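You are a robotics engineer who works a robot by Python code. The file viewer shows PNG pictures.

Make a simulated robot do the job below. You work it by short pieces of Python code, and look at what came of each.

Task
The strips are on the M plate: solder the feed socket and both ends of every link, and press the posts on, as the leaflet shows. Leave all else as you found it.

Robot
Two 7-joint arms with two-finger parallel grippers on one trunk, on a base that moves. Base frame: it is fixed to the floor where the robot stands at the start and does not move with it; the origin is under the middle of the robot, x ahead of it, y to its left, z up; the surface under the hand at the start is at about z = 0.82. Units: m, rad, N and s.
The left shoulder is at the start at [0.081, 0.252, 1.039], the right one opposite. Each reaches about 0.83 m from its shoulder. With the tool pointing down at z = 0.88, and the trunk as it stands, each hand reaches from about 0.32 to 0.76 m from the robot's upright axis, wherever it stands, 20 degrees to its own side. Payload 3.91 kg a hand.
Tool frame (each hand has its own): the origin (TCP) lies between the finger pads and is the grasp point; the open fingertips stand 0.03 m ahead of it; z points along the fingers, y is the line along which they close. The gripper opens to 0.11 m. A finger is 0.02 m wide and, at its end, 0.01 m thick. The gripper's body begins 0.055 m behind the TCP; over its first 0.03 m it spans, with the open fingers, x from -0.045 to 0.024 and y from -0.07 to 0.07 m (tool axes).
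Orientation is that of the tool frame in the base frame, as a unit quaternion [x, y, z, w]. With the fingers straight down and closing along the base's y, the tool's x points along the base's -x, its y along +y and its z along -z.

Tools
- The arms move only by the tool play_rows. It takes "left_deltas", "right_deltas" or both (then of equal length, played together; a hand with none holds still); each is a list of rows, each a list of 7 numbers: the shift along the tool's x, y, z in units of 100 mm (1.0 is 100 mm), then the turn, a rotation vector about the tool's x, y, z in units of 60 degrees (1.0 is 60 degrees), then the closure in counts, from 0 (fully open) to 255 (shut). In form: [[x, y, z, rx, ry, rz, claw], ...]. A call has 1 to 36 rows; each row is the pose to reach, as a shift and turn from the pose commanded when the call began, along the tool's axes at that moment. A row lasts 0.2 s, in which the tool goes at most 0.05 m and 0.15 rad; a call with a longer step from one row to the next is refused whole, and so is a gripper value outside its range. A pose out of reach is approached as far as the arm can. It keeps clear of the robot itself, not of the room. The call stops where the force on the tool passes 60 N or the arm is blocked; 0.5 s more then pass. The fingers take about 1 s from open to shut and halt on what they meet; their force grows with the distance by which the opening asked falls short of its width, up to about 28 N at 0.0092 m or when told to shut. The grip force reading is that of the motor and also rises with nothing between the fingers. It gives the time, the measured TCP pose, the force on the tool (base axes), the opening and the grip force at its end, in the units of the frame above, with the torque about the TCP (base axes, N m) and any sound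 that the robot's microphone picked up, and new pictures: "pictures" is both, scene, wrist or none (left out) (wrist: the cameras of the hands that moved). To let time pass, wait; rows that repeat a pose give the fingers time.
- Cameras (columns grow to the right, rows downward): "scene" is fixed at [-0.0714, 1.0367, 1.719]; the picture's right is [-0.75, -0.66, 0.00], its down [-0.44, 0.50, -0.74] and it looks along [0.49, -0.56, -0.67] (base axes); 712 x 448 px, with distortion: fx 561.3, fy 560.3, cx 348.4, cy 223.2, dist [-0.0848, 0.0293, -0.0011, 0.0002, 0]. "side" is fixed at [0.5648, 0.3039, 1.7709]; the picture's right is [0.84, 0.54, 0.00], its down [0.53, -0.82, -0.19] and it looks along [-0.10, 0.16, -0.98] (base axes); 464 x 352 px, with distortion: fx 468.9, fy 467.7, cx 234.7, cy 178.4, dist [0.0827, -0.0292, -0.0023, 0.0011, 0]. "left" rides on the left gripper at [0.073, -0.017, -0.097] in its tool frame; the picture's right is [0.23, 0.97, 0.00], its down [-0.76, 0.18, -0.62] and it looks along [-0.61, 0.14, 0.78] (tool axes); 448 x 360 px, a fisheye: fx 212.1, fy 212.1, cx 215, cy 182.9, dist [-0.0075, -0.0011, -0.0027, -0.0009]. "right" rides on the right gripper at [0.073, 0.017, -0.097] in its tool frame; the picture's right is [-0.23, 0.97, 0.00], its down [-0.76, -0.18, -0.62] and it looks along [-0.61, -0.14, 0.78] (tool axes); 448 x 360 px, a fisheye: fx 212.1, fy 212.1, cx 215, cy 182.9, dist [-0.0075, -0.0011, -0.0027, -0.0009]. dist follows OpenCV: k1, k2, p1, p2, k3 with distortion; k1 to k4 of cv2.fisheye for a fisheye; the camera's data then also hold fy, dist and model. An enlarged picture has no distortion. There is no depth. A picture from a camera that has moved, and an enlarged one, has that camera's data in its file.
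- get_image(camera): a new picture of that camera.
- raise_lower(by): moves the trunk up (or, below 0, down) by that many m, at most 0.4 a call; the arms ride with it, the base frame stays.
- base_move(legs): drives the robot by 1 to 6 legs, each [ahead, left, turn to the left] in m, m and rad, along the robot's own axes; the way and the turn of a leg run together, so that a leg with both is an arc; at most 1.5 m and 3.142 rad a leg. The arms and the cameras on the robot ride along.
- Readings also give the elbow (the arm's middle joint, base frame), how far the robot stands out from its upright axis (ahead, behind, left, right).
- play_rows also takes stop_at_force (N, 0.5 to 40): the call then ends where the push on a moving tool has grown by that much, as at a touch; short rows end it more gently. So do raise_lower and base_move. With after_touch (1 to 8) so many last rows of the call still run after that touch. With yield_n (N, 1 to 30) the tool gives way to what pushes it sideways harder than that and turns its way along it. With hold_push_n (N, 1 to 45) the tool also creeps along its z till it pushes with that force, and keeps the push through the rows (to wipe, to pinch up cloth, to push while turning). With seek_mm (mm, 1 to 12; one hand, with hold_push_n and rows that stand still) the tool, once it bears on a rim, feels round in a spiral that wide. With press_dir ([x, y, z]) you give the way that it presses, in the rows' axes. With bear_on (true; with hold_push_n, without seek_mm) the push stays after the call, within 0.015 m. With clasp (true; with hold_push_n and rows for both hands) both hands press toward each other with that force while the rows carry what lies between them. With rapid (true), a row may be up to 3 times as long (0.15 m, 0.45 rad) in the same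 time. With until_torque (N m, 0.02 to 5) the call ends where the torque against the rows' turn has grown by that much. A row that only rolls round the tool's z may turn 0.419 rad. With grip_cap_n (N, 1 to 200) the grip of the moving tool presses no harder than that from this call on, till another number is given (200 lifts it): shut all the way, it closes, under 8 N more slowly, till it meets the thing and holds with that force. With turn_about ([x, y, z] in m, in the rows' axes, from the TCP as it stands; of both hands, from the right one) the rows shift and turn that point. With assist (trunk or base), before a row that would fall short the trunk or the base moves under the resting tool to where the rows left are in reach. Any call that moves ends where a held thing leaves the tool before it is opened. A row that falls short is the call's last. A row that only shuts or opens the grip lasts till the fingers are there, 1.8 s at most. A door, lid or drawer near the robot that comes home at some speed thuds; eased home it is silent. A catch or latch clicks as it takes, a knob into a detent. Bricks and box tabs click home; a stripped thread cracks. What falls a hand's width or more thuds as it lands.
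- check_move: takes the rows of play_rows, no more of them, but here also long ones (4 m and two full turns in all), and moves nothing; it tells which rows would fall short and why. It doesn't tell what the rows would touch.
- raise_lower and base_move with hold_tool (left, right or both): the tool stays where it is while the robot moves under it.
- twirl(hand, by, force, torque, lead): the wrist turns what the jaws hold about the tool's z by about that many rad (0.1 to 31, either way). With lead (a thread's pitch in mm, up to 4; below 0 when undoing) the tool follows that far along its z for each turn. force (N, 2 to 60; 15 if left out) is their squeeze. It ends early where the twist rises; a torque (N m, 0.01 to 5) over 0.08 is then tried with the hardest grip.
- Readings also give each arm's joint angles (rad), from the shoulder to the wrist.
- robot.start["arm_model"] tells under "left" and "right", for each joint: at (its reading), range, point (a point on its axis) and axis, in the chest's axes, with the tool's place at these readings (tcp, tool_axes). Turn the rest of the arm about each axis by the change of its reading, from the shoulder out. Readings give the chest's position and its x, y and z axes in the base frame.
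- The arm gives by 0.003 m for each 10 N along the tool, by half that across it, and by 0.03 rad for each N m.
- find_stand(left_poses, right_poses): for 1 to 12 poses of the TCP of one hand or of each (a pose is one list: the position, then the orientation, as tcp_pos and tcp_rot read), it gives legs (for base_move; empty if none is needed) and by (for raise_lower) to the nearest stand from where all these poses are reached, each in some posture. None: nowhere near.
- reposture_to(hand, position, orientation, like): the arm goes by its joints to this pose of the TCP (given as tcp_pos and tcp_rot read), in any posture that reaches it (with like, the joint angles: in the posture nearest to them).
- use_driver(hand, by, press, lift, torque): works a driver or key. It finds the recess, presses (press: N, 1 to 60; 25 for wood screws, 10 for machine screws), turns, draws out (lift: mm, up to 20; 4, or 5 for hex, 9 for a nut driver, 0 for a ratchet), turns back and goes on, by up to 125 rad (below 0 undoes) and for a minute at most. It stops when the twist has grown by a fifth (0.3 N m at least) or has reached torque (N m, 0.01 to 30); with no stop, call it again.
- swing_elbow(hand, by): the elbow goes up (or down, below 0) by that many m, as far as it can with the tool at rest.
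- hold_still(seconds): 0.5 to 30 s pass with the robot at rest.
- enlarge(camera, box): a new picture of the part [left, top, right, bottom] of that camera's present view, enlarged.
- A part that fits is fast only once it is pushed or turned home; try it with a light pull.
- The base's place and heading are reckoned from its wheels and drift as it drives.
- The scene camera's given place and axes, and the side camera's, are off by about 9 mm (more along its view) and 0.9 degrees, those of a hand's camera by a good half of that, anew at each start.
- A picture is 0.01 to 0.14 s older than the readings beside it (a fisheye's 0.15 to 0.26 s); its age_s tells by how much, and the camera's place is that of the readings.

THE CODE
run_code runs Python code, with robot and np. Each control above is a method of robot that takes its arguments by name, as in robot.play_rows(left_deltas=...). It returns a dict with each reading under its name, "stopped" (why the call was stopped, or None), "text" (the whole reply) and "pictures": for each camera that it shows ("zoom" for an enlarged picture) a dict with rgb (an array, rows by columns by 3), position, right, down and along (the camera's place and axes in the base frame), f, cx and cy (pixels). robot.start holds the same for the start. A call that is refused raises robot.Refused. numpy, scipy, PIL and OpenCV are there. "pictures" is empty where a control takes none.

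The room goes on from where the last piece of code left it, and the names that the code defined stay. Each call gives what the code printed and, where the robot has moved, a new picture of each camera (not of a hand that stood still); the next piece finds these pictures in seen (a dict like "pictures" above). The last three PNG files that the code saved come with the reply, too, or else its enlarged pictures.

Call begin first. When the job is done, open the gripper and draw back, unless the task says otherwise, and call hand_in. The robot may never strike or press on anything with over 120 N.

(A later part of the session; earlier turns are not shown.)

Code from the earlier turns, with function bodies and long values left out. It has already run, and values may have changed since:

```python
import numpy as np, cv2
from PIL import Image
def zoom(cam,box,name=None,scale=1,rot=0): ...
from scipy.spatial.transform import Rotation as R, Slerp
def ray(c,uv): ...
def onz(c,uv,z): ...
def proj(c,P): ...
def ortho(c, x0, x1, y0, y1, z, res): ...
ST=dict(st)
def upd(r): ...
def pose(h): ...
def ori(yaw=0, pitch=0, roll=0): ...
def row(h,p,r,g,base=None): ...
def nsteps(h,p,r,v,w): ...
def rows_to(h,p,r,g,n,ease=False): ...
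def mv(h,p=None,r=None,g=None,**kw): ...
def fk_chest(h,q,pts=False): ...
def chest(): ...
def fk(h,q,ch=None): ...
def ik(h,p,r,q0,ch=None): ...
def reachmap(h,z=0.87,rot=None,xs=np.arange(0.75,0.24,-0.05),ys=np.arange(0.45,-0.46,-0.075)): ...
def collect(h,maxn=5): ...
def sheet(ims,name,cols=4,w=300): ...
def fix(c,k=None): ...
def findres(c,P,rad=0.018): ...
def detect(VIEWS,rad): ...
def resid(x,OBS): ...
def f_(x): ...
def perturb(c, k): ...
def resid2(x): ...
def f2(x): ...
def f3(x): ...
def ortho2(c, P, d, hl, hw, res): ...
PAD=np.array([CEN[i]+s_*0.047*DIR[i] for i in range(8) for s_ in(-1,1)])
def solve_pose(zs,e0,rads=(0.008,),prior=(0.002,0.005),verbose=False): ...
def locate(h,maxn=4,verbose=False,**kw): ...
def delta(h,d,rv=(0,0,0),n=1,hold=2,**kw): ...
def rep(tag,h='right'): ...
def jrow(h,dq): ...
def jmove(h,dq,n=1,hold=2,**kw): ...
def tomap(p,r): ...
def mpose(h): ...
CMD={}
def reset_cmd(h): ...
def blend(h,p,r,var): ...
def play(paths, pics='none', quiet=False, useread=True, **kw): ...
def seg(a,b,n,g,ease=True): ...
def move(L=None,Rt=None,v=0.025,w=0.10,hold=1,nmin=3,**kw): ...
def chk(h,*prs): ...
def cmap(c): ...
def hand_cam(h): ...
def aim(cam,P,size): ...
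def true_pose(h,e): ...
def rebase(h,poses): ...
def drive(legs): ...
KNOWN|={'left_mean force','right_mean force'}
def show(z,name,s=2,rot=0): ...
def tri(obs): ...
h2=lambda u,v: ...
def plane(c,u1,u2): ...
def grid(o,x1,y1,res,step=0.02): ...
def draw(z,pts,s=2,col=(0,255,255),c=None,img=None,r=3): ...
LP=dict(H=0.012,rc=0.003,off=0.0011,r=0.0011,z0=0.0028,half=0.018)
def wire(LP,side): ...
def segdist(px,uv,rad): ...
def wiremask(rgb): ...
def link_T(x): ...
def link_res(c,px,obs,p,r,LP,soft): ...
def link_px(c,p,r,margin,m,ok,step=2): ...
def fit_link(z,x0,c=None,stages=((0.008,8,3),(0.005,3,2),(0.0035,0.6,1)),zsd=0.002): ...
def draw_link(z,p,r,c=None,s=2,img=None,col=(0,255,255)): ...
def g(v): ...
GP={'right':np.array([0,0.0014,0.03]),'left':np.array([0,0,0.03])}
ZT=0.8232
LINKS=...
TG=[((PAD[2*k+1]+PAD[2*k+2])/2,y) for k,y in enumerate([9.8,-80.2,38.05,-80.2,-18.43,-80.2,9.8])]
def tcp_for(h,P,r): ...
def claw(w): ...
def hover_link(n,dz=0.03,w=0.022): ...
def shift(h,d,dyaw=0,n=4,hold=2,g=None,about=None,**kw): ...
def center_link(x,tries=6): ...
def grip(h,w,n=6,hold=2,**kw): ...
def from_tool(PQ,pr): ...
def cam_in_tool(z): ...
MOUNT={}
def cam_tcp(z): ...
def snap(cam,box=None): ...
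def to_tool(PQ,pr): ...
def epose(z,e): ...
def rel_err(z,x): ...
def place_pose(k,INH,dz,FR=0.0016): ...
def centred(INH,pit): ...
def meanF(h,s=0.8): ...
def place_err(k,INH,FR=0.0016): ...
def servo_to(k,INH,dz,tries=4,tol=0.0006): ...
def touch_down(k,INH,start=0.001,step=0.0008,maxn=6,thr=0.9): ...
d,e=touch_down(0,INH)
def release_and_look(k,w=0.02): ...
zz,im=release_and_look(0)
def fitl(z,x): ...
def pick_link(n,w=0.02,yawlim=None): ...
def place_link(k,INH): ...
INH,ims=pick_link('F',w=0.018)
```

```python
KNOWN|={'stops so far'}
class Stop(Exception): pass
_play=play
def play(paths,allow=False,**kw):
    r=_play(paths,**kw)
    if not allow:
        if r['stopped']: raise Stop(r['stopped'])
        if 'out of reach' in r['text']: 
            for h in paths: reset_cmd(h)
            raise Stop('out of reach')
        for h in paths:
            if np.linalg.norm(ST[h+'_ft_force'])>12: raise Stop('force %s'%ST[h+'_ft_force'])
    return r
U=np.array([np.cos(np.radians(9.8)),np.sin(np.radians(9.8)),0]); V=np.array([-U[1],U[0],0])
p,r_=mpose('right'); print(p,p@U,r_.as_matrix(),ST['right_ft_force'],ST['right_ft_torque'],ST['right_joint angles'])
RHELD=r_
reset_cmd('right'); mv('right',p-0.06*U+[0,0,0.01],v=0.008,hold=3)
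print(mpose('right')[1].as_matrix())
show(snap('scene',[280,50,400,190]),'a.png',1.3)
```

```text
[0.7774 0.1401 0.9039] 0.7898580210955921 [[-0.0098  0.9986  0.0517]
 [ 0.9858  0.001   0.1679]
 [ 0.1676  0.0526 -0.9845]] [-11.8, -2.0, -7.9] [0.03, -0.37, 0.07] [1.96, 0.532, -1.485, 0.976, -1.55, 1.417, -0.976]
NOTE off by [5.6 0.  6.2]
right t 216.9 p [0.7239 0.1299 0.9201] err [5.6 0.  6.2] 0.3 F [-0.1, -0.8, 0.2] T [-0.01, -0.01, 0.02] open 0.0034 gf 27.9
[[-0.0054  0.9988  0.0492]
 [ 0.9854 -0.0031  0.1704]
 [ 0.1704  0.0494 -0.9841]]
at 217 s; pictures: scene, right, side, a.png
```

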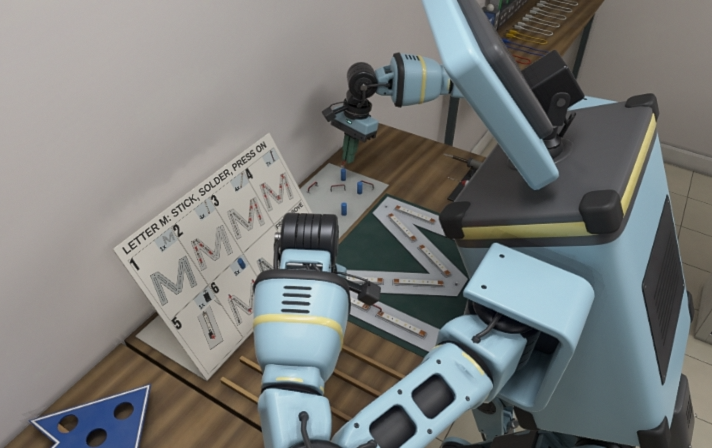

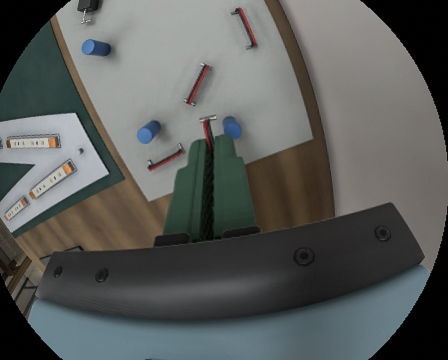

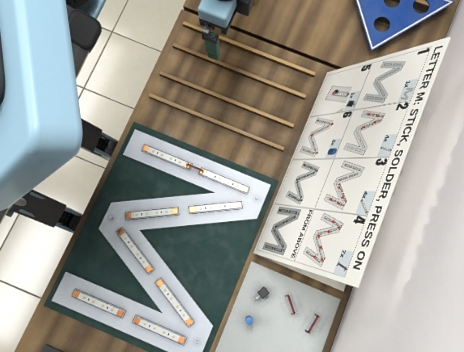

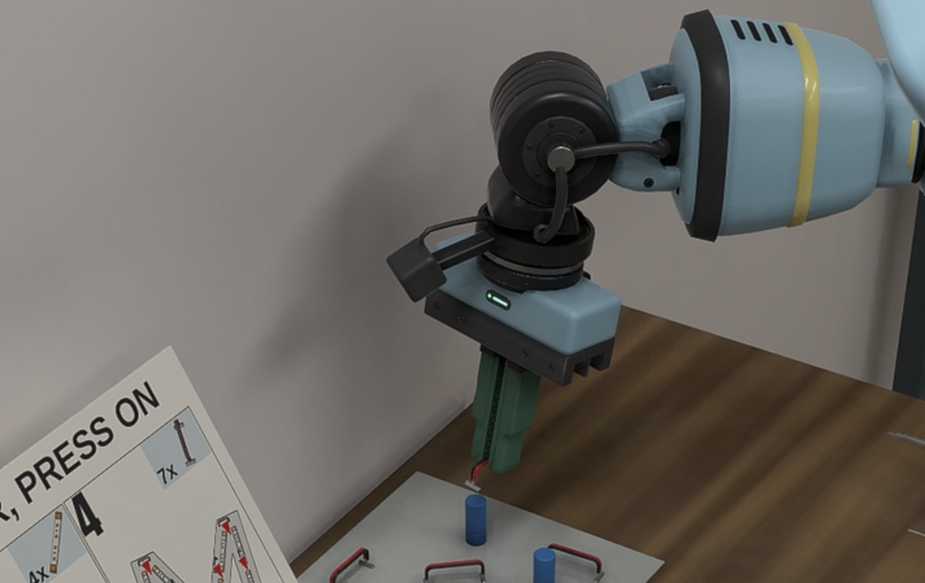

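```python
WALL=0.853
BODY=np.array([[x_,y_,z_] for x_ in(-0.045,0.024) for y_ in(-0.07,0.07) for z_ in(-0.055,-0.11)]+[[0.073+a,0.017+b,-0.097+c_] for a in(-0.015,0.025) for b in(-0.022,0.022) for c_ in(-0.025,0.012)]+[[0.055*np.cos(t),0.055*np.sin(t),z_] for t in np.arange(0,6.28,0.523) for z_ in(-0.15,-0.19,-0.235)])
def clear(p,r):
    P=p+r.apply(BODY); u=P@U; v=P@V
    # distance to the wall, and to the leaflet's face (a sheet from v=0.245 on)
    a=np.array([0.638,0.822]); b=np.array([0.787,1.087]); q=np.c_[u,P[:,2]]; t=np.clip((q-a)@(b-a)/((b-a)@(b-a)),0,1)
    df=np.hypot(np.linalg.norm(q-a-t[:,None]*(b-a),axis=1),np.maximum(0.245-v,0))
    return round(WALL-u.max(),3),round(df.min(),3),round(0.245-v.max(),3)
ims=place_link(5,INH); sheet(ims,'a.png',2,560)
```

```text
err [ -0.83  -1.2  -10.03] -0.06
 err [-0.47 -0.23 -3.52] 0.01
  dz 1.0 F [-0.5 -0.   0.3] err [-0.47 -0.4  -1.3 ] -0.04
  dz 0.2 F [-0.2 -0.2  0.4] err [-0.43 -0.38 -0.14] -0.01
  dz -0.6 F [-0.4 -0.1  0.3] err [-0.38 -0.38  0.98] 0.0
  dz -1.4 F [-0.2 -0.4  0.3] err [-0.43 -0.4   1.76] -0.02
  dz -2.2 F [-0.2 -0.6  2.7] err [-0.44 -0.45  1.86] -0.02
at 238 s; pictures: scene, right, side, a.png
```

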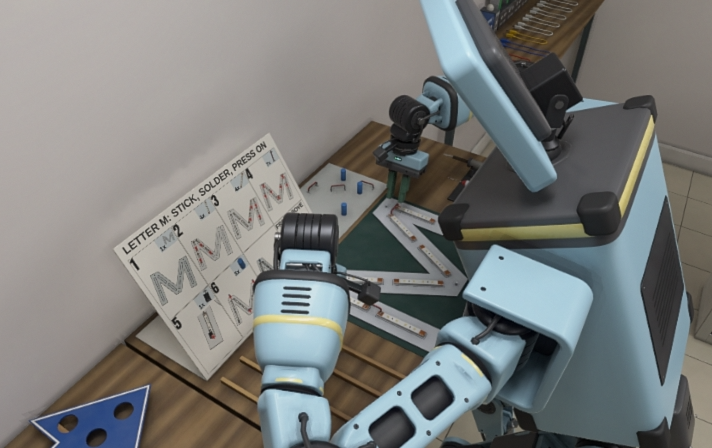

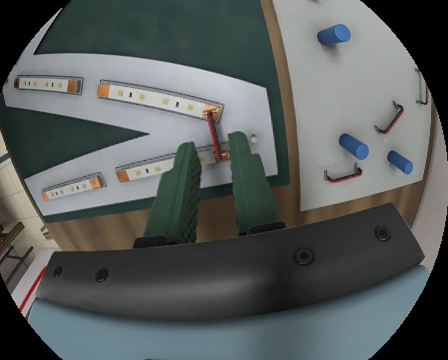

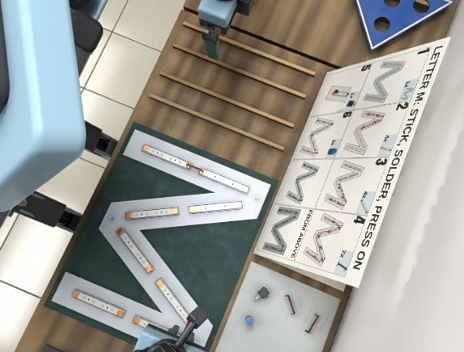

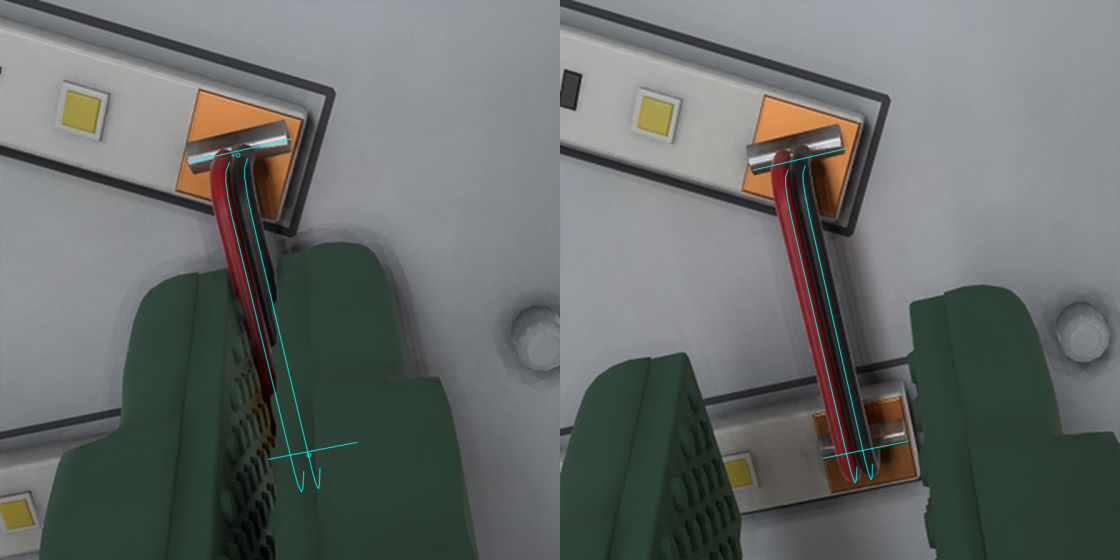

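```python
def centred(INH,aligned=False):
    p,r=INH; w=p+r.apply([0,0,LP['H']]); w[1]=GP['right'][1]
    ax=r.apply([1,0,0]); ax[1]=0; ax/=np.linalg.norm(ax); up=r.apply([0,0,1]); up-=ax*(up@ax)
    if aligned: up[1]=0
    up/=np.linalg.norm(up); r=R.from_matrix(np.stack([ax,np.cross(up,ax),up],1))
    return w-r.apply([0,0,LP['H']]),r
def pick_link(n,w=0.02,yawlim=None,roll=0,depth=0.006,via=None):
    xy,yaw,pit,k=LINKS[n]; gy=yaw if yawlim is None else yawlim
    def gp(xy,r): return tcp_for('right',np.array([*xy,ZT+LP['H']])+r.apply([0,0,depth]),r)
    r1=ori(gy,pit,roll); p1=gp(xy,r1)
    for dz in(0,0.03,0.06):
        cl=clear(p1+[0,0,dz],r1); print('clear',cl)
        assert cl[0]>0.008 and cl[1]>0.012
    mv('right',[*CMD['right'][0][:2],max(CMD['right'][0][2],0.93)],quiet=True)
    mv('right',p1+[0,0,0.06]+(-0.06*U-0.05*V if via is None else via),r1,claw(w),quiet=True)
    mv('right',p1+[0,0,0.045],r1,v=0.008,quiet=True,stop_at_force=8); mv('right',p1+[0,0,0.028],r1,v=0.005,hold=3,quiet=True,stop_at_force=8)
    z=aim('right',[*xy,ZT+0.007],75); x,rms=fitl(z,[*xy,ZT,np.radians(yaw)]); print('fit',x[:3],np.degrees(x[3]),rms)
    ims=[draw_link(z,*link_T(x))]
    if rms>0.33 or np.linalg.norm(x[:2]-xy)>0.006: return None,ims
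    blend('right',*z['tcp'],0.5)
    r1=ori(np.degrees(x[3]) if yawlim is None else yawlim,pit,roll); p1=gp(x[:2],r1); assert clear(p1,r1)[0]>0.006
    mv('right',p1+[0,0,0.012],r1,v=0.004,quiet=True); mv('right',p1,r1,v=0.0015,hold=2,quiet=True)
    for i in range(5):
        z=aim('right',x[:3]+[0,0,0.007],80); x,rms=fitl(z,x); dy=rel_err(z,x)[1]; d=gp(x[:2],z['tcp'][1])-z['tcp'][0]
        loc=z['tcp'][1].inv().apply(d); print(' tool x,y,z',(loc*1e3).round(2),'yaw',round(np.degrees(dy),2),'rms',round(rms,3),ST['right_ft_force'])
        if abs(loc[1])<0.0005 and abs(loc[0])<0.002 and abs(loc[2])<0.0016: break
        if i<4: shift('right',d*0.85,0,n=5)
    ims.append(draw_link(z,*link_T(x)))
    if rms>0.37 or abs(loc[1])>0.002: return None,ims
    INH=centred(to_tool(z['tcp'],link_T(x))); print('INH',INH[0])
    grip('right',0.001,n=4,hold=3,quiet=True)
    shift('right',np.array([0,0,0.012]),n=5); shift('right',np.array([0,0,0.038])-0.01*U-0.005*V,n=7); print('open',ST['right_opening'],ST['right_grasp_force'])
    z2=aim('right',from_tool(mpose('right'),INH)[0]+[0,0,0.007],80); ims.append(draw_link(z2,*from_tool(z2['tcp'],INH)))
    return INH,ims
INH,ims=pick_link('G',w=0.015); sheet(ims,'a.png',3,448)
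```

```text
clear (np.float64(0.114), np.float64(0.171), np.float64(0.171))
clear (np.float64(0.114), np.float64(0.172), np.float64(0.171))
clear (np.float64(0.114), np.float64(0.171), np.float64(0.171))
fit [0.6734 0.1168 0.8232] 13.728013767872863 0.15988626423561772
 tool x,y,z [ 0.95  0.4  -0.63] yaw 0.33 rms 0.236 [0.4, -0.3, 0.5]
INH [0.002  0.0003 0.0376]
open 0.0032 28.0
at 257 s; pictures: scene, right, side, a.png
```

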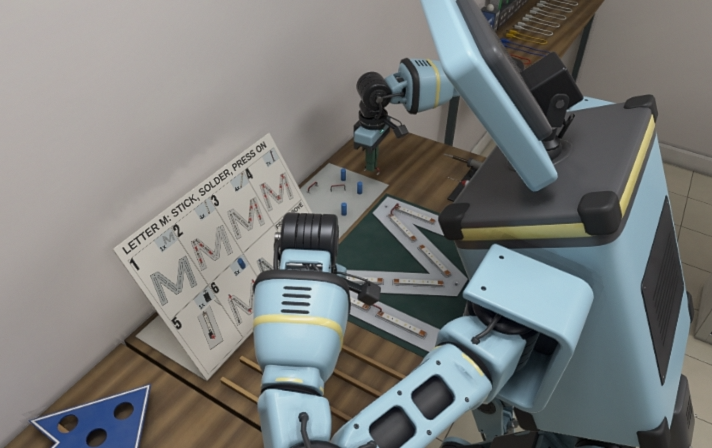

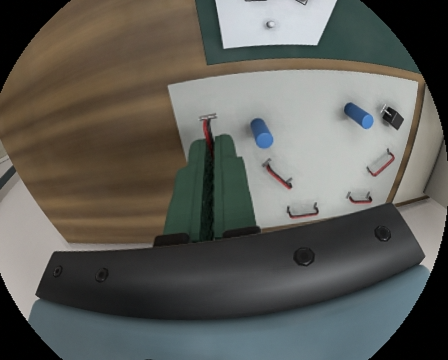

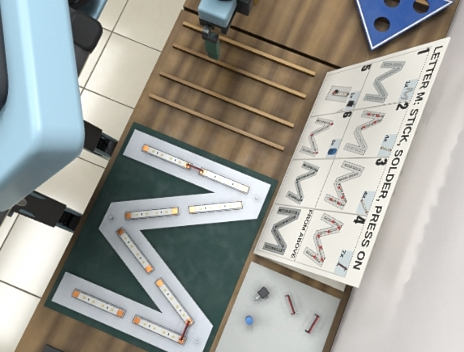

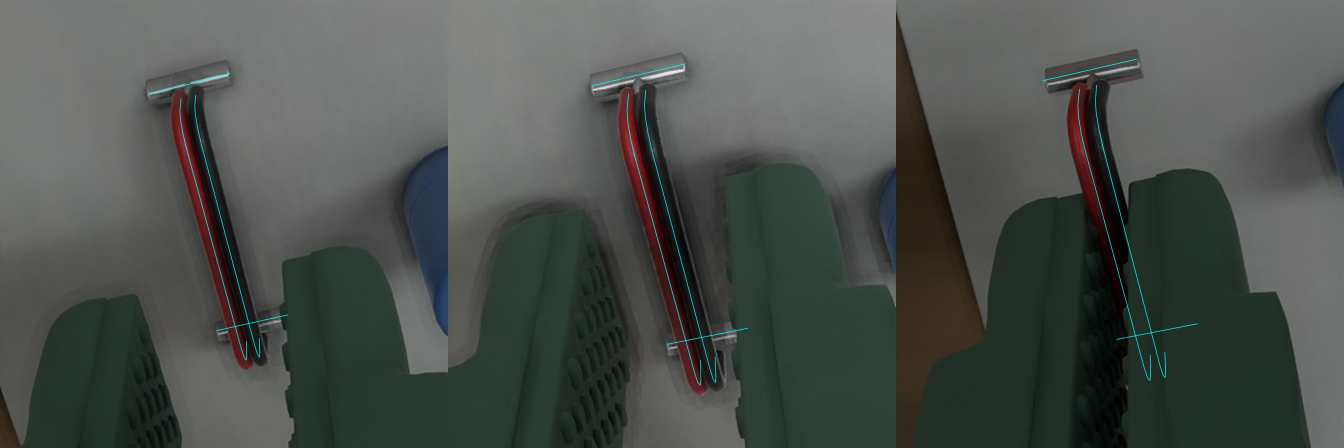

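```python
def place_link(k,INH):
    mv('right',[*CMD['right'][0][:2],max(CMD['right'][0][2],0.93)],quiet=True)
    print(chk('right',*place_pose(k,INH,0.06)),clear(*place_pose(k,INH,0.06)),clear(*place_pose(k,INH,0.0)))
    mv('right',*place_pose(k,INH,0.06),quiet=True)
    mv('right',*place_pose(k,INH,0.010),v=0.008,hold=3,quiet=True)
    servo_to(k,INH,0.004)
    for it in range(3):
        d,e=touch_down(k,INH,maxn=7)
        los=INH[0]-MOUNT['right'][0]; los/=np.linalg.norm(los); lw=CMD['right'][1].apply(los); t=(d[2]-0.0002)/lw[2]
        d=d-t*lw; INH=(INH[0]+t*los,INH[1]); print(' true err',(d*1e3).round(2))
        if np.hypot(d[0],d[1])<0.0008: break
        if it<2:
            shift('right',np.array([0,0,0.003]),n=4); servo_to(k,INH,0.003,tol=0.0004)
    zz=aim('right',TG[k][0],90); im=draw(zz,PAD[2*k+1:2*k+3],c=perturb(fix(zz),e),img=draw_link(zz,*from_tool(zz['tcp'],INH)))
    if np.hypot(d[0],d[1])>0.0014: print('NOT RELEASED'); return [im]
    return [im,release_and_look(k,0.016)[1]]
ims=place_link(3,INH); sheet(ims,'a.png',2,480)
```

```text
every row is in reach (np.float64(0.409), np.float64(0.251), np.float64(-0.054)) (np.float64(0.409), np.float64(0.222), np.float64(-0.054))
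 err [-0.62 -0.13 -9.14] 0.09
 err [-0.57 -0.21 -4.2 ] -0.25
 err [-0.62 -0.24 -4.32] -0.27
 err [ 0.22  0.48 -3.17] -0.27
  dz 1.0 F [-0.3  0.4 -0.1] err [-0.46  0.06 -0.74] -0.25
  dz 0.2 F [-0.2  0.2  0. ] err [ 0.13 -0.66  0.26] -0.27
  dz -0.6 F [-0.3  0.1  0.2] err [ 0.13 -0.68  0.25] -0.27
  dz -1.4 F [-0.1  0.1  1.4] err [ 0.12 -0.7   0.91] -0.27
 true err [ 0.09 -1.07  0.2 ]
 err [ 0.09 -0.99 -1.68] -0.26
 err [-0.4  -0.72 -2.73] 0.25
 err [ 0.38 -0.04 -2.62] 0.25
  dz 1.0 F [-0.2 -0.4  0.2] err [ 0.36  0.02 -1.62] 0.24
  dz 0.2 F [-0.3 -0.6  0.4] err [ 0.33 -0.   -0.67] 0.25
  dz -0.6 F [-0.2 -0.8  1. ] err [ 0.38 -0.    0.22] 0.26
 true err [ 0.38 -0.01  0.2 ]
at 292 s; pictures: scene, right, side, a.png
```

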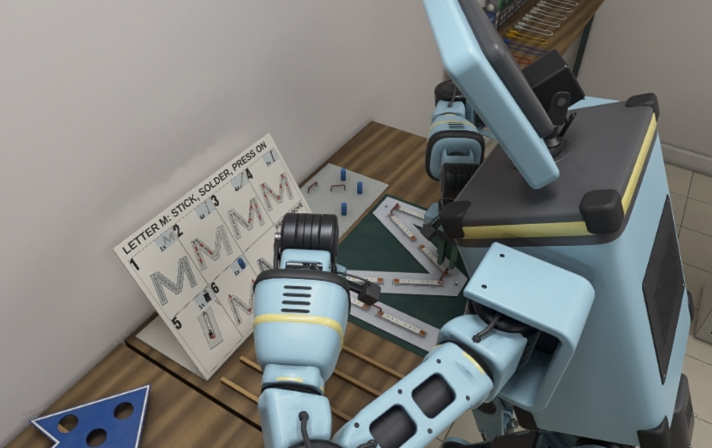

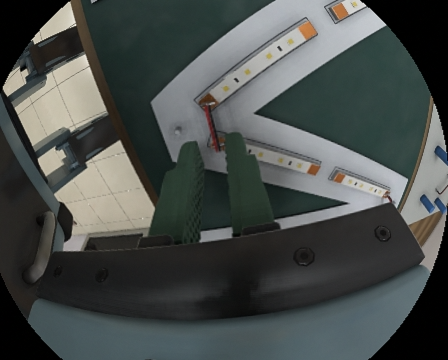

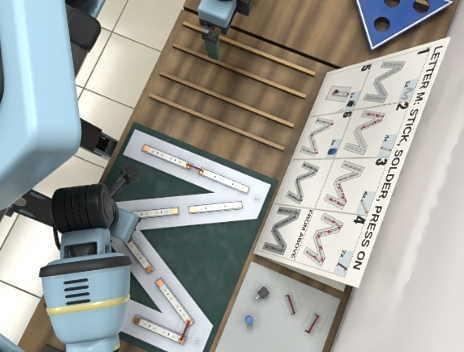

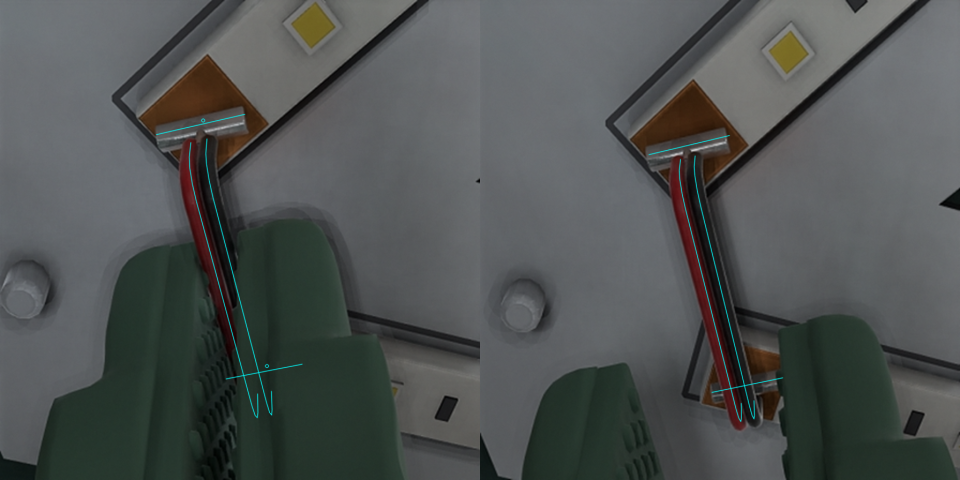

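```python
mv('right',CMD['right'][0]+[0.05,0,0.05],quiet=True)
r1=ori(45,0); print(chk('right',(np.array([0.66,0.12,0.93]),r1),(np.array([0.721,0.177,0.9]),r1),(np.array([0.721,0.177,0.86]),r1)))
r1=ori(51,15); print(chk('right',(np.array([0.66,0.12,0.93]),r1),(np.array([0.721,0.177,0.9]),r1),(np.array([0.721,0.177,0.86]),r1)))
r1=ori(51,-15); print(chk('right',(np.array([0.66,0.12,0.93]),r1),(np.array([0.721,0.177,0.9]),r1),(np.array([0.721,0.177,0.86]),r1)))
r1=ori(-129,0); print(chk('right',(np.array([0.66,0.12,0.93]),r1),(np.array([0.721,0.177,0.9]),r1),(np.array([0.721,0.177,0.86]),r1)))
```

```text
right hand would fall short: row 2, 3 (row 2: joint 7 at its end (1 is at the shoulder); short by 0.02 m and 0.0 rad; another posture of the arm reaches the last pose; with assist the robot looks for a place from which the rows are in reach)
right hand would fall short: row 2, 3 (row 2: joint 7 at its end (1 is at the shoulder); short by 0.085 m and 0.0 rad; another posture of the arm reaches the last pose; with assist the robot looks for a place from which the rows are in reach)
right hand would fall short: row 1, 2, 3 (row 1: joint 7 at its end (1 is at the shoulder); short by 0.006 m and 0.035 rad; another posture of the arm reaches the last pose; with assist the robot looks for a place from which the rows are in reach)
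every row is in reach
at 293 s; pictures: scene, right, side
```

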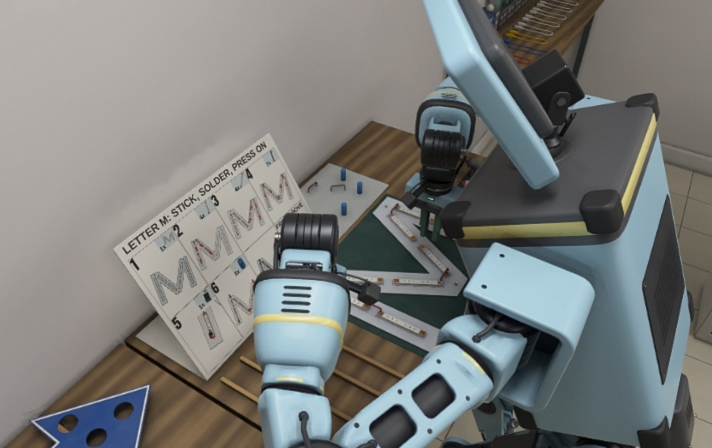

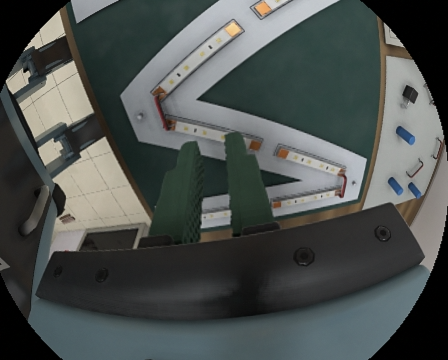

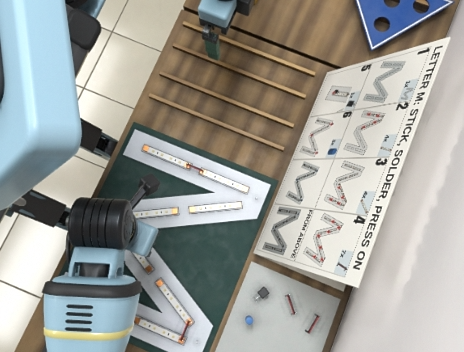

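```python
LINKS['E']=([0.721,0.1768],-129,-20,1)
TG[1]=(TG[1][0],-260.2)
INH,ims=pick_link('E',w=0.018); sheet(ims,'a.png',3,448)
```

```text
clear (np.float64(0.047), np.float64(0.144), np.float64(0.144))
clear (np.float64(0.047), np.float64(0.145), np.float64(0.144))
clear (np.float64(0.047), np.float64(0.148), np.float64(0.144))
fit [0.7227 0.1769 0.8232] -128.9602110636582 0.18783251521760147
 tool x,y,z [-2.63 -0.54  1.32] yaw -0.31 rms 0.318 [-0.3, 0.2, -0.3]
 tool x,y,z [ 0.61 -0.1  -1.11] yaw -0.34 rms 0.335 [0.3, -0.3, -0.1]
INH [-0.0029  0.0002  0.0363]
open 0.0034 28.0
at 315 s; pictures: scene, right, side, a.png
```

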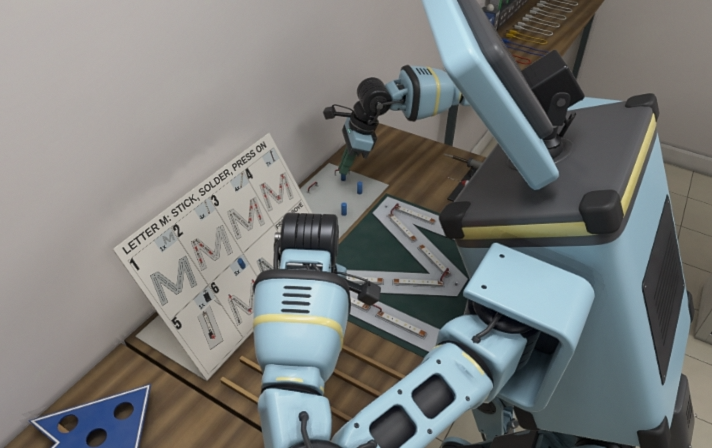

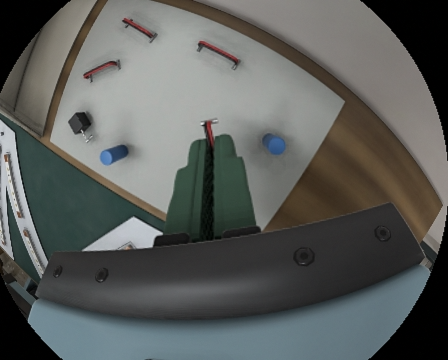

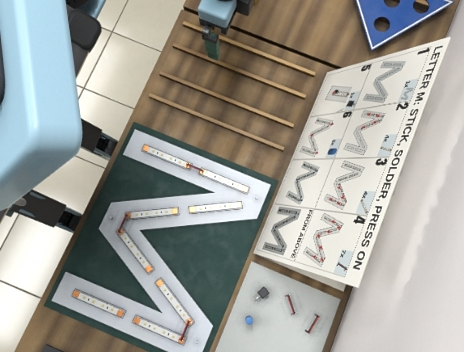

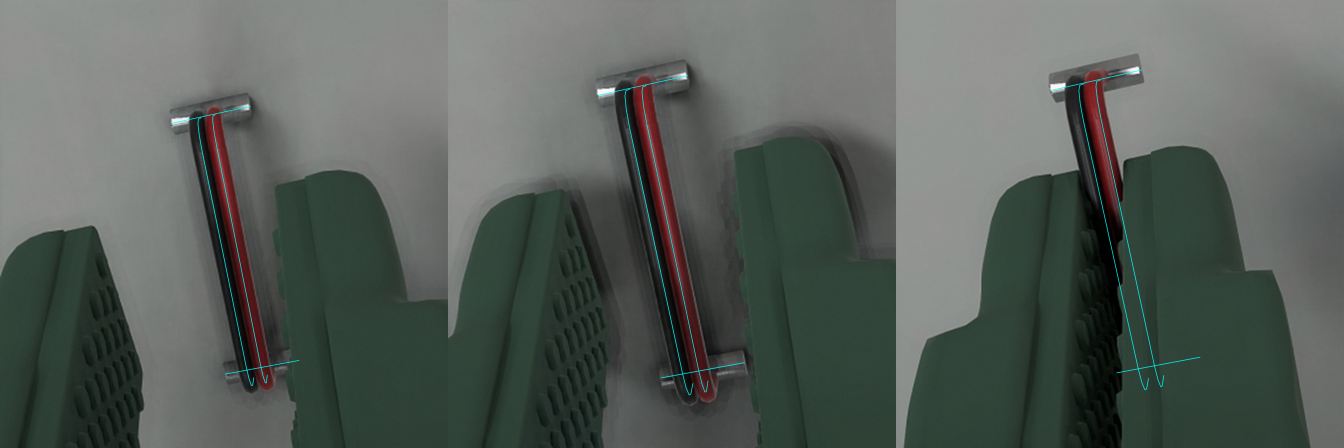

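```python
mv('right',[0.58,0.2,0.94],quiet=True)
pa=place_pose(1,INH,0.06); pb=place_pose(1,INH,0)
print(chk('right',(np.array([0.50,0.25,0.94]),pa[1]),pa,pb),clear(*pa),clear(*pb))
for s_ in np.linspace(0,1,6): print(clear(np.array([0.5,0.25,0.94])*(1-s_)+pa[0]*s_,pa[1]))
```

```text
right hand would fall short: row 2, 3 (row 2: the arm would meet the robot's body; short by 0.062 m and 0.0 rad; another posture of the arm reaches the last pose; with assist the robot looks for a place from which the rows are in reach) (np.float64(0.211), np.float64(0.067), np.float64(-0.242)) (np.float64(0.211), np.float64(0.037), np.float64(-0.242))
(np.float64(0.247), np.float64(0.106), np.float64(-0.048))
(np.float64(0.24), np.float64(0.096), np.float64(-0.087))
(np.float64(0.233), np.float64(0.089), np.float64(-0.126))
(np.float64(0.225), np.float64(0.082), np.float64(-0.164))
(np.float64(0.218), np.float64(0.074), np.float64(-0.203))
(np.float64(0.211), np.float64(0.067), np.float64(-0.242))
at 316 s; pictures: scene, right, side
```

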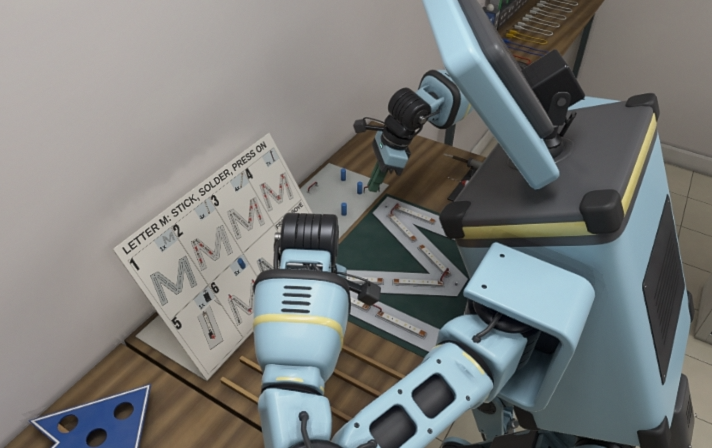

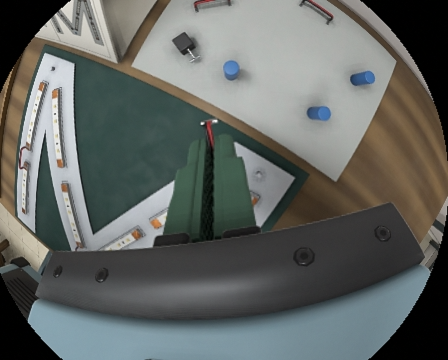

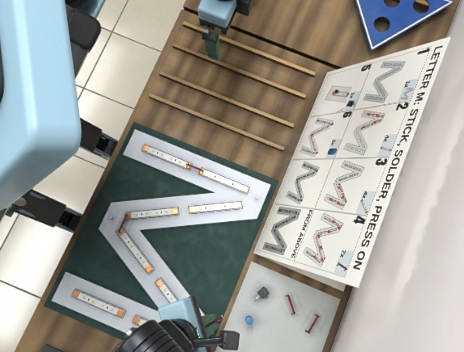

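```python
TG[1]=(TG[1][0],-80.2); TG[4]=(TG[4][0],-198.43)
t=chk('right',place_pose(4,INH,0.06),place_pose(4,INH,0)); print(t)
if 'every' in t:
    ims=place_link(4,INH); sheet(ims,'a.png',2,480)
```

```text
every row is in reach
every row is in reach (np.float64(0.331), np.float64(0.207), np.float64(0.008)) (np.float64(0.331), np.float64(0.178), np.float64(0.008))
 err [-0.96 -0.08 -9.4 ] 0.16
 err [-0.62 -0.66 -4.98] 0.16
 err [-0.74 -0.6  -4.62] 0.16
 err [-0.54 -0.44 -4.37] -0.19
  dz 1.0 F [-0.3  0.4 -0.2] err [-0.62 -0.44 -1.37] -0.2
  dz 0.2 F [ 0.1  0.1 -0.2] err [ 0.14  0.24 -0.41] -0.18
  dz -0.6 F [0.1 0.  0.1] err [-0.6  -0.43  0.65] -0.18
  dz -1.4 F [-0.4  0.2  0.2] err [0.14 0.25 1.66] -0.19
  dz -2.2 F [ 0.4 -0.   1.4] err [0.16 0.19 2.26] -0.18
 true err [-0.09  0.49  0.2 ]
at 342 s; pictures: scene, right, side, a.png
```

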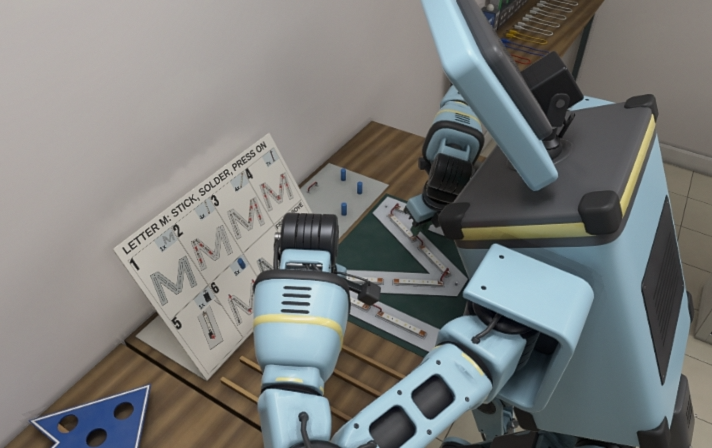

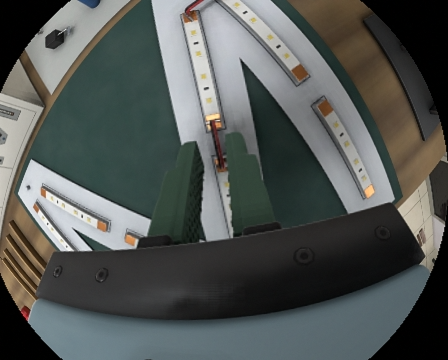

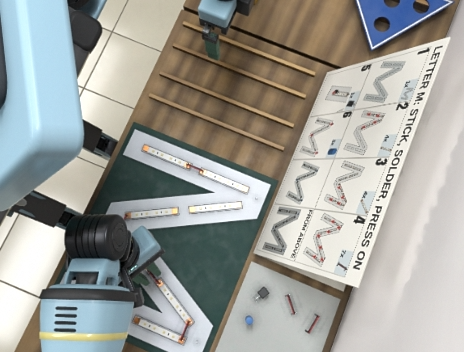

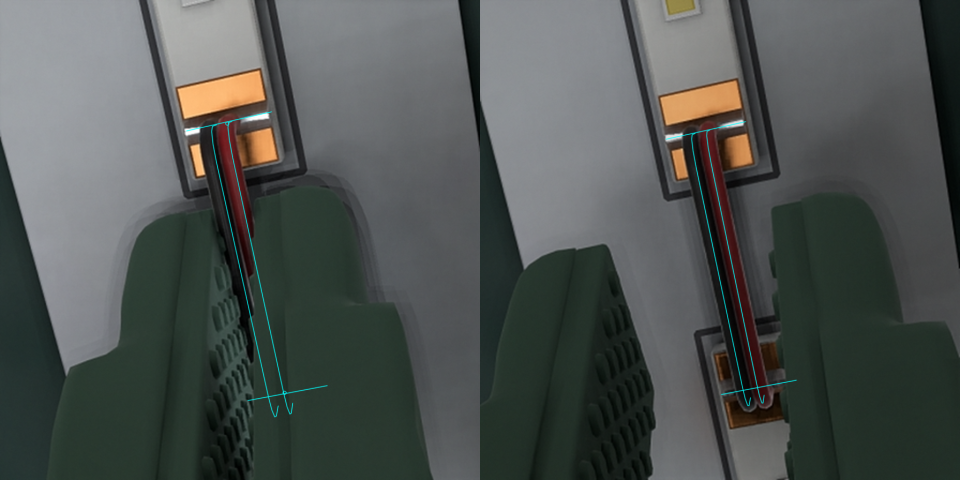

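```python
mv('right',[0.5,0.2,0.94],quiet=True); mv('right',[0.55,0.2,0.94],ori(-100,-10),quiet=True)
for n in 'ABD':
    xy,yaw,_,k=LINKS[n]
    for pit in(0,-10,-20):
        o=[]
        for roll in(0,10,15,20,25):
            r1=ori(yaw,pit,roll); p1=tcp_for('right',np.array([*xy,ZT+LP['H']])+r1.apply([0,0,0.005]),r1)
            c_=np.array([clear(p1+[0,0,dz],r1) for dz in(0,0.03,0.06)]).min(0); o.append((roll,int(c_[0]*1e3),int(c_[1]*1e3),int(c_[2]*1e3)))
        print(n,pit,o)
```

```text
A 0 [(0, 30, 0, -39), (10, 41, 8, -27), (15, 48, 11, -20), (20, 54, 19, -14), (25, 61, 26, -7)]
A -10 [(0, 15, 4, -23), (10, 32, 13, -9), (15, 37, 21, -2), (20, 43, 30, 5), (25, 50, 38, 13)]
A -20 [(0, 2, 3, -5), (10, 18, 12, 10), (15, 26, 24, 18), (20, 33, 35, 26), (25, 39, 46, 34)]
B 0 [(0, -13, 28, -19), (10, 2, 16, -23), (15, 10, 6, -25), (20, 19, 2, -27), (25, 27, 5, -29)]
B -10 [(0, -10, 26, 2), (10, 5, 4, -2), (15, 13, 7, -4), (20, 22, 2, -6), (25, 31, 3, -7)]
B -20 [(0, -8, 40, 24), (10, 8, 26, 20), (15, 16, 20, 18), (20, 25, 16, 16), (25, 34, 16, 14)]
D 0 [(0, -16, 70, 63), (10, -1, 63, 63), (15, 7, 63, 63), (20, 16, 63, 62), (25, 24, 62, 62)]
D -10 [(0, -16, 93, 84), (10, -1, 86, 84), (15, 6, 84, 83), (20, 14, 83, 83), (25, 22, 83, 83)]
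D -20 [(0, -16, 112, 107), (10, -3, 107, 107), (15, 4, 106, 106), (20, 10, 106, 106), (25, 18, 106, 106)]
at 347 s; pictures: scene, right, side
```

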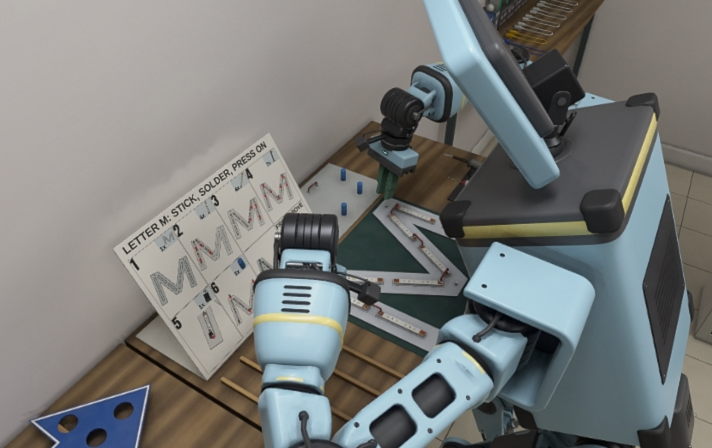

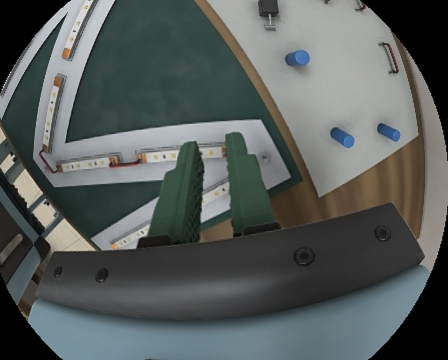

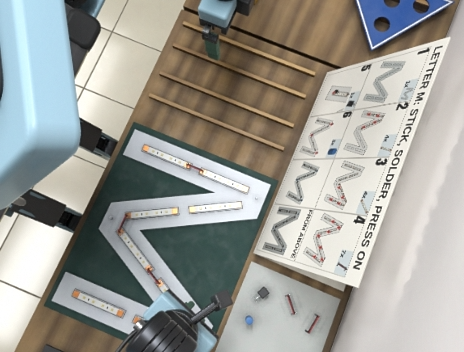

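```python
LINKS['D']=([0.773,0.2194],-81.4,0,6)
INH,ims=pick_link('D',w=0.016,roll=20,depth=0.005); sheet(ims,'a.png',3,448)
```

```text
clear (np.float64(0.016), np.float64(0.065), np.float64(0.062))
clear (np.float64(0.016), np.float64(0.063), np.float64(0.062))
clear (np.float64(0.016), np.float64(0.063), np.float64(0.062))
fit [0.7732 0.2193 0.8232] -81.37422887344044 0.15104908265928704
 tool x,y,z [-0.08 -0.65 -0.23] yaw 0.01 rms 0.174 [-0.2, -0.9, 0.0]
 tool x,y,z [-0.08 -0.65 -0.14] yaw 0.0 rms 0.171 [0.4, -0.1, 0.4]
 tool x,y,z [ 1.17  0.26 -0.97] yaw 0.09 rms 0.18 [0.4, 0.0, 0.9]
INH [ 0.0022 -0.0043  0.0374]
open 0.0032 28.1
at 367 s; pictures: scene, right, side, a.png
```

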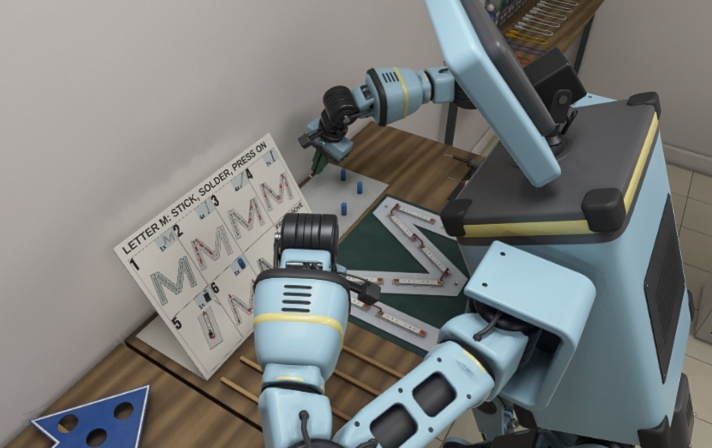

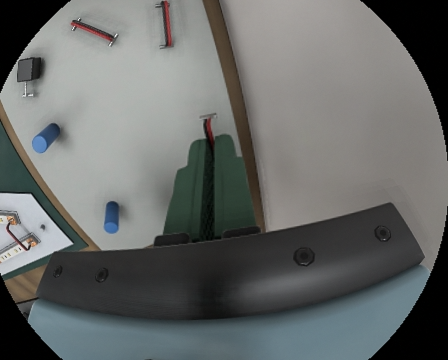

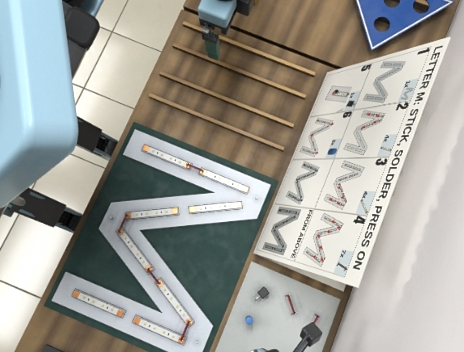

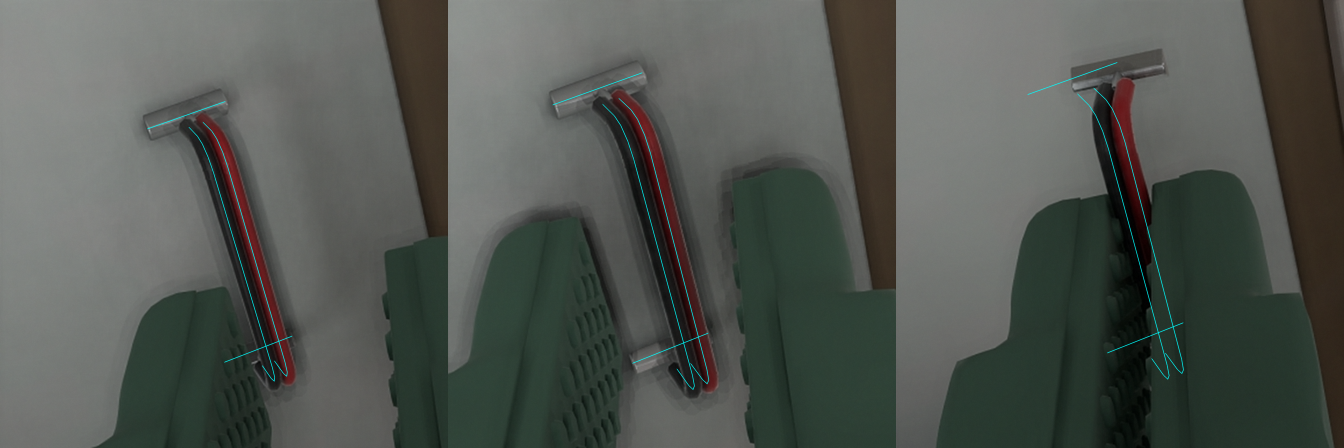

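```python
mv('right',CMD['right'][0]-0.08*U+[0,0,0.02],v=0.015,quiet=True)
INH=centred(INH,True); print(INH[0])
z2=aim('right',from_tool(mpose('right'),INH)[0]+[0,0,0.007],80); im0=draw_link(z2,*from_tool(z2['tcp'],INH))
ims=place_link(6,INH); sheet([im0]+ims,'a.png',3,448)
```

```text
[0.0022 0.0003 0.0382]
every row is in reach (np.float64(0.336), np.float64(0.236), np.float64(0.132)) (np.float64(0.336), np.float64(0.212), np.float64(0.132))
 err [ -1.43  -0.89 -10.02] 0.16
 err [-1.22 -0.74 -4.24] 0.16
 err [-0.45 -0.05 -4.32] 0.17
  dz 1.0 F [ 0.1  0.3 -0.2] err [ 0.09 -0.7  -1.21] -0.15
  dz 0.2 F [ 0.3  0.4 -0.1] err [ 0.12 -0.7  -0.23] -0.17
  dz -0.6 F [0.4 0.3 2.2] err [ 0.12 -0.79 -0.06] -0.17
 true err [-0.02 -0.78  0.2 ]
at 390 s; pictures: scene, right, side, a.png
```

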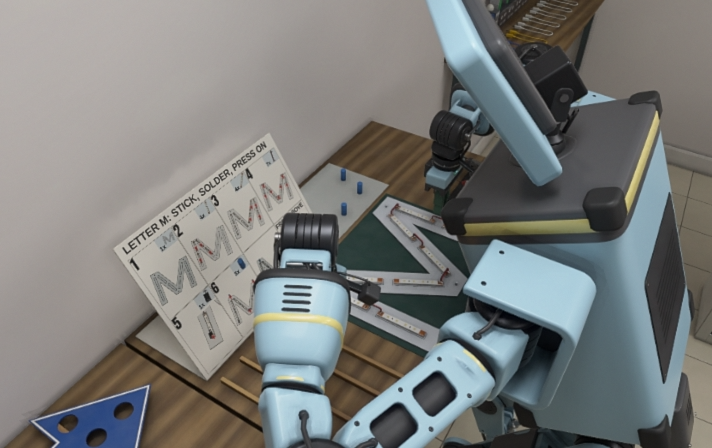

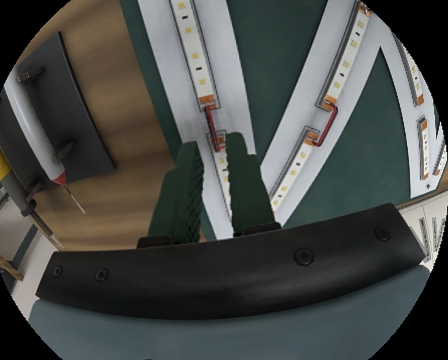

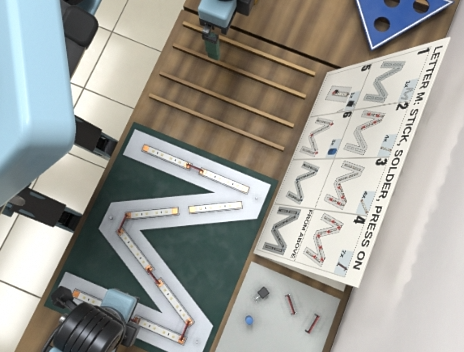

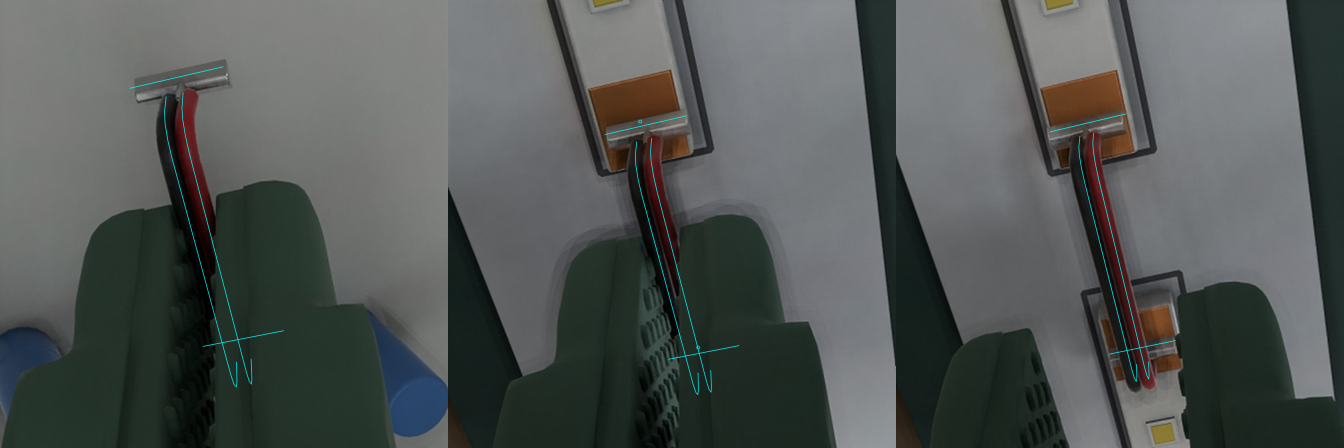

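```python
LINKS['A']=([0.698,0.308],-41,-20,1)
r1=ori(-41,-20,15); p1=tcp_for('right',[0.698,0.308,0.832],r1); print(chk('right',(p1+[0,0,0.06]-0.06*U-0.05*V,r1),(p1+[0,0,0.04],r1),(p1,r1)))
INH,ims=pick_link('A',w=0.016,roll=15,depth=0.005); sheet(ims,'a.png',3,448)
```

```text
every row is in reach
clear (np.float64(0.026), np.float64(0.024), np.float64(0.018))
clear (np.float64(0.026), np.float64(0.036), np.float64(0.018))
clear (np.float64(0.026), np.float64(0.047), np.float64(0.018))
fit [0.7005 0.3081 0.8232] -39.98218657530733 0.17655596759451106
 tool x,y,z [ 0.17 -1.24  1.18] yaw 0.09 rms 0.296 [-0.4, 0.2, -0.7]
 tool x,y,z [-0.38 -0.08 -0.33] yaw 0.12 rms 0.328 [0.8, -0.1, 0.6]
INH [-0.0037 -0.0032  0.0376]
open 0.0035 27.8
at 411 s; pictures: scene, right, side, a.png
```

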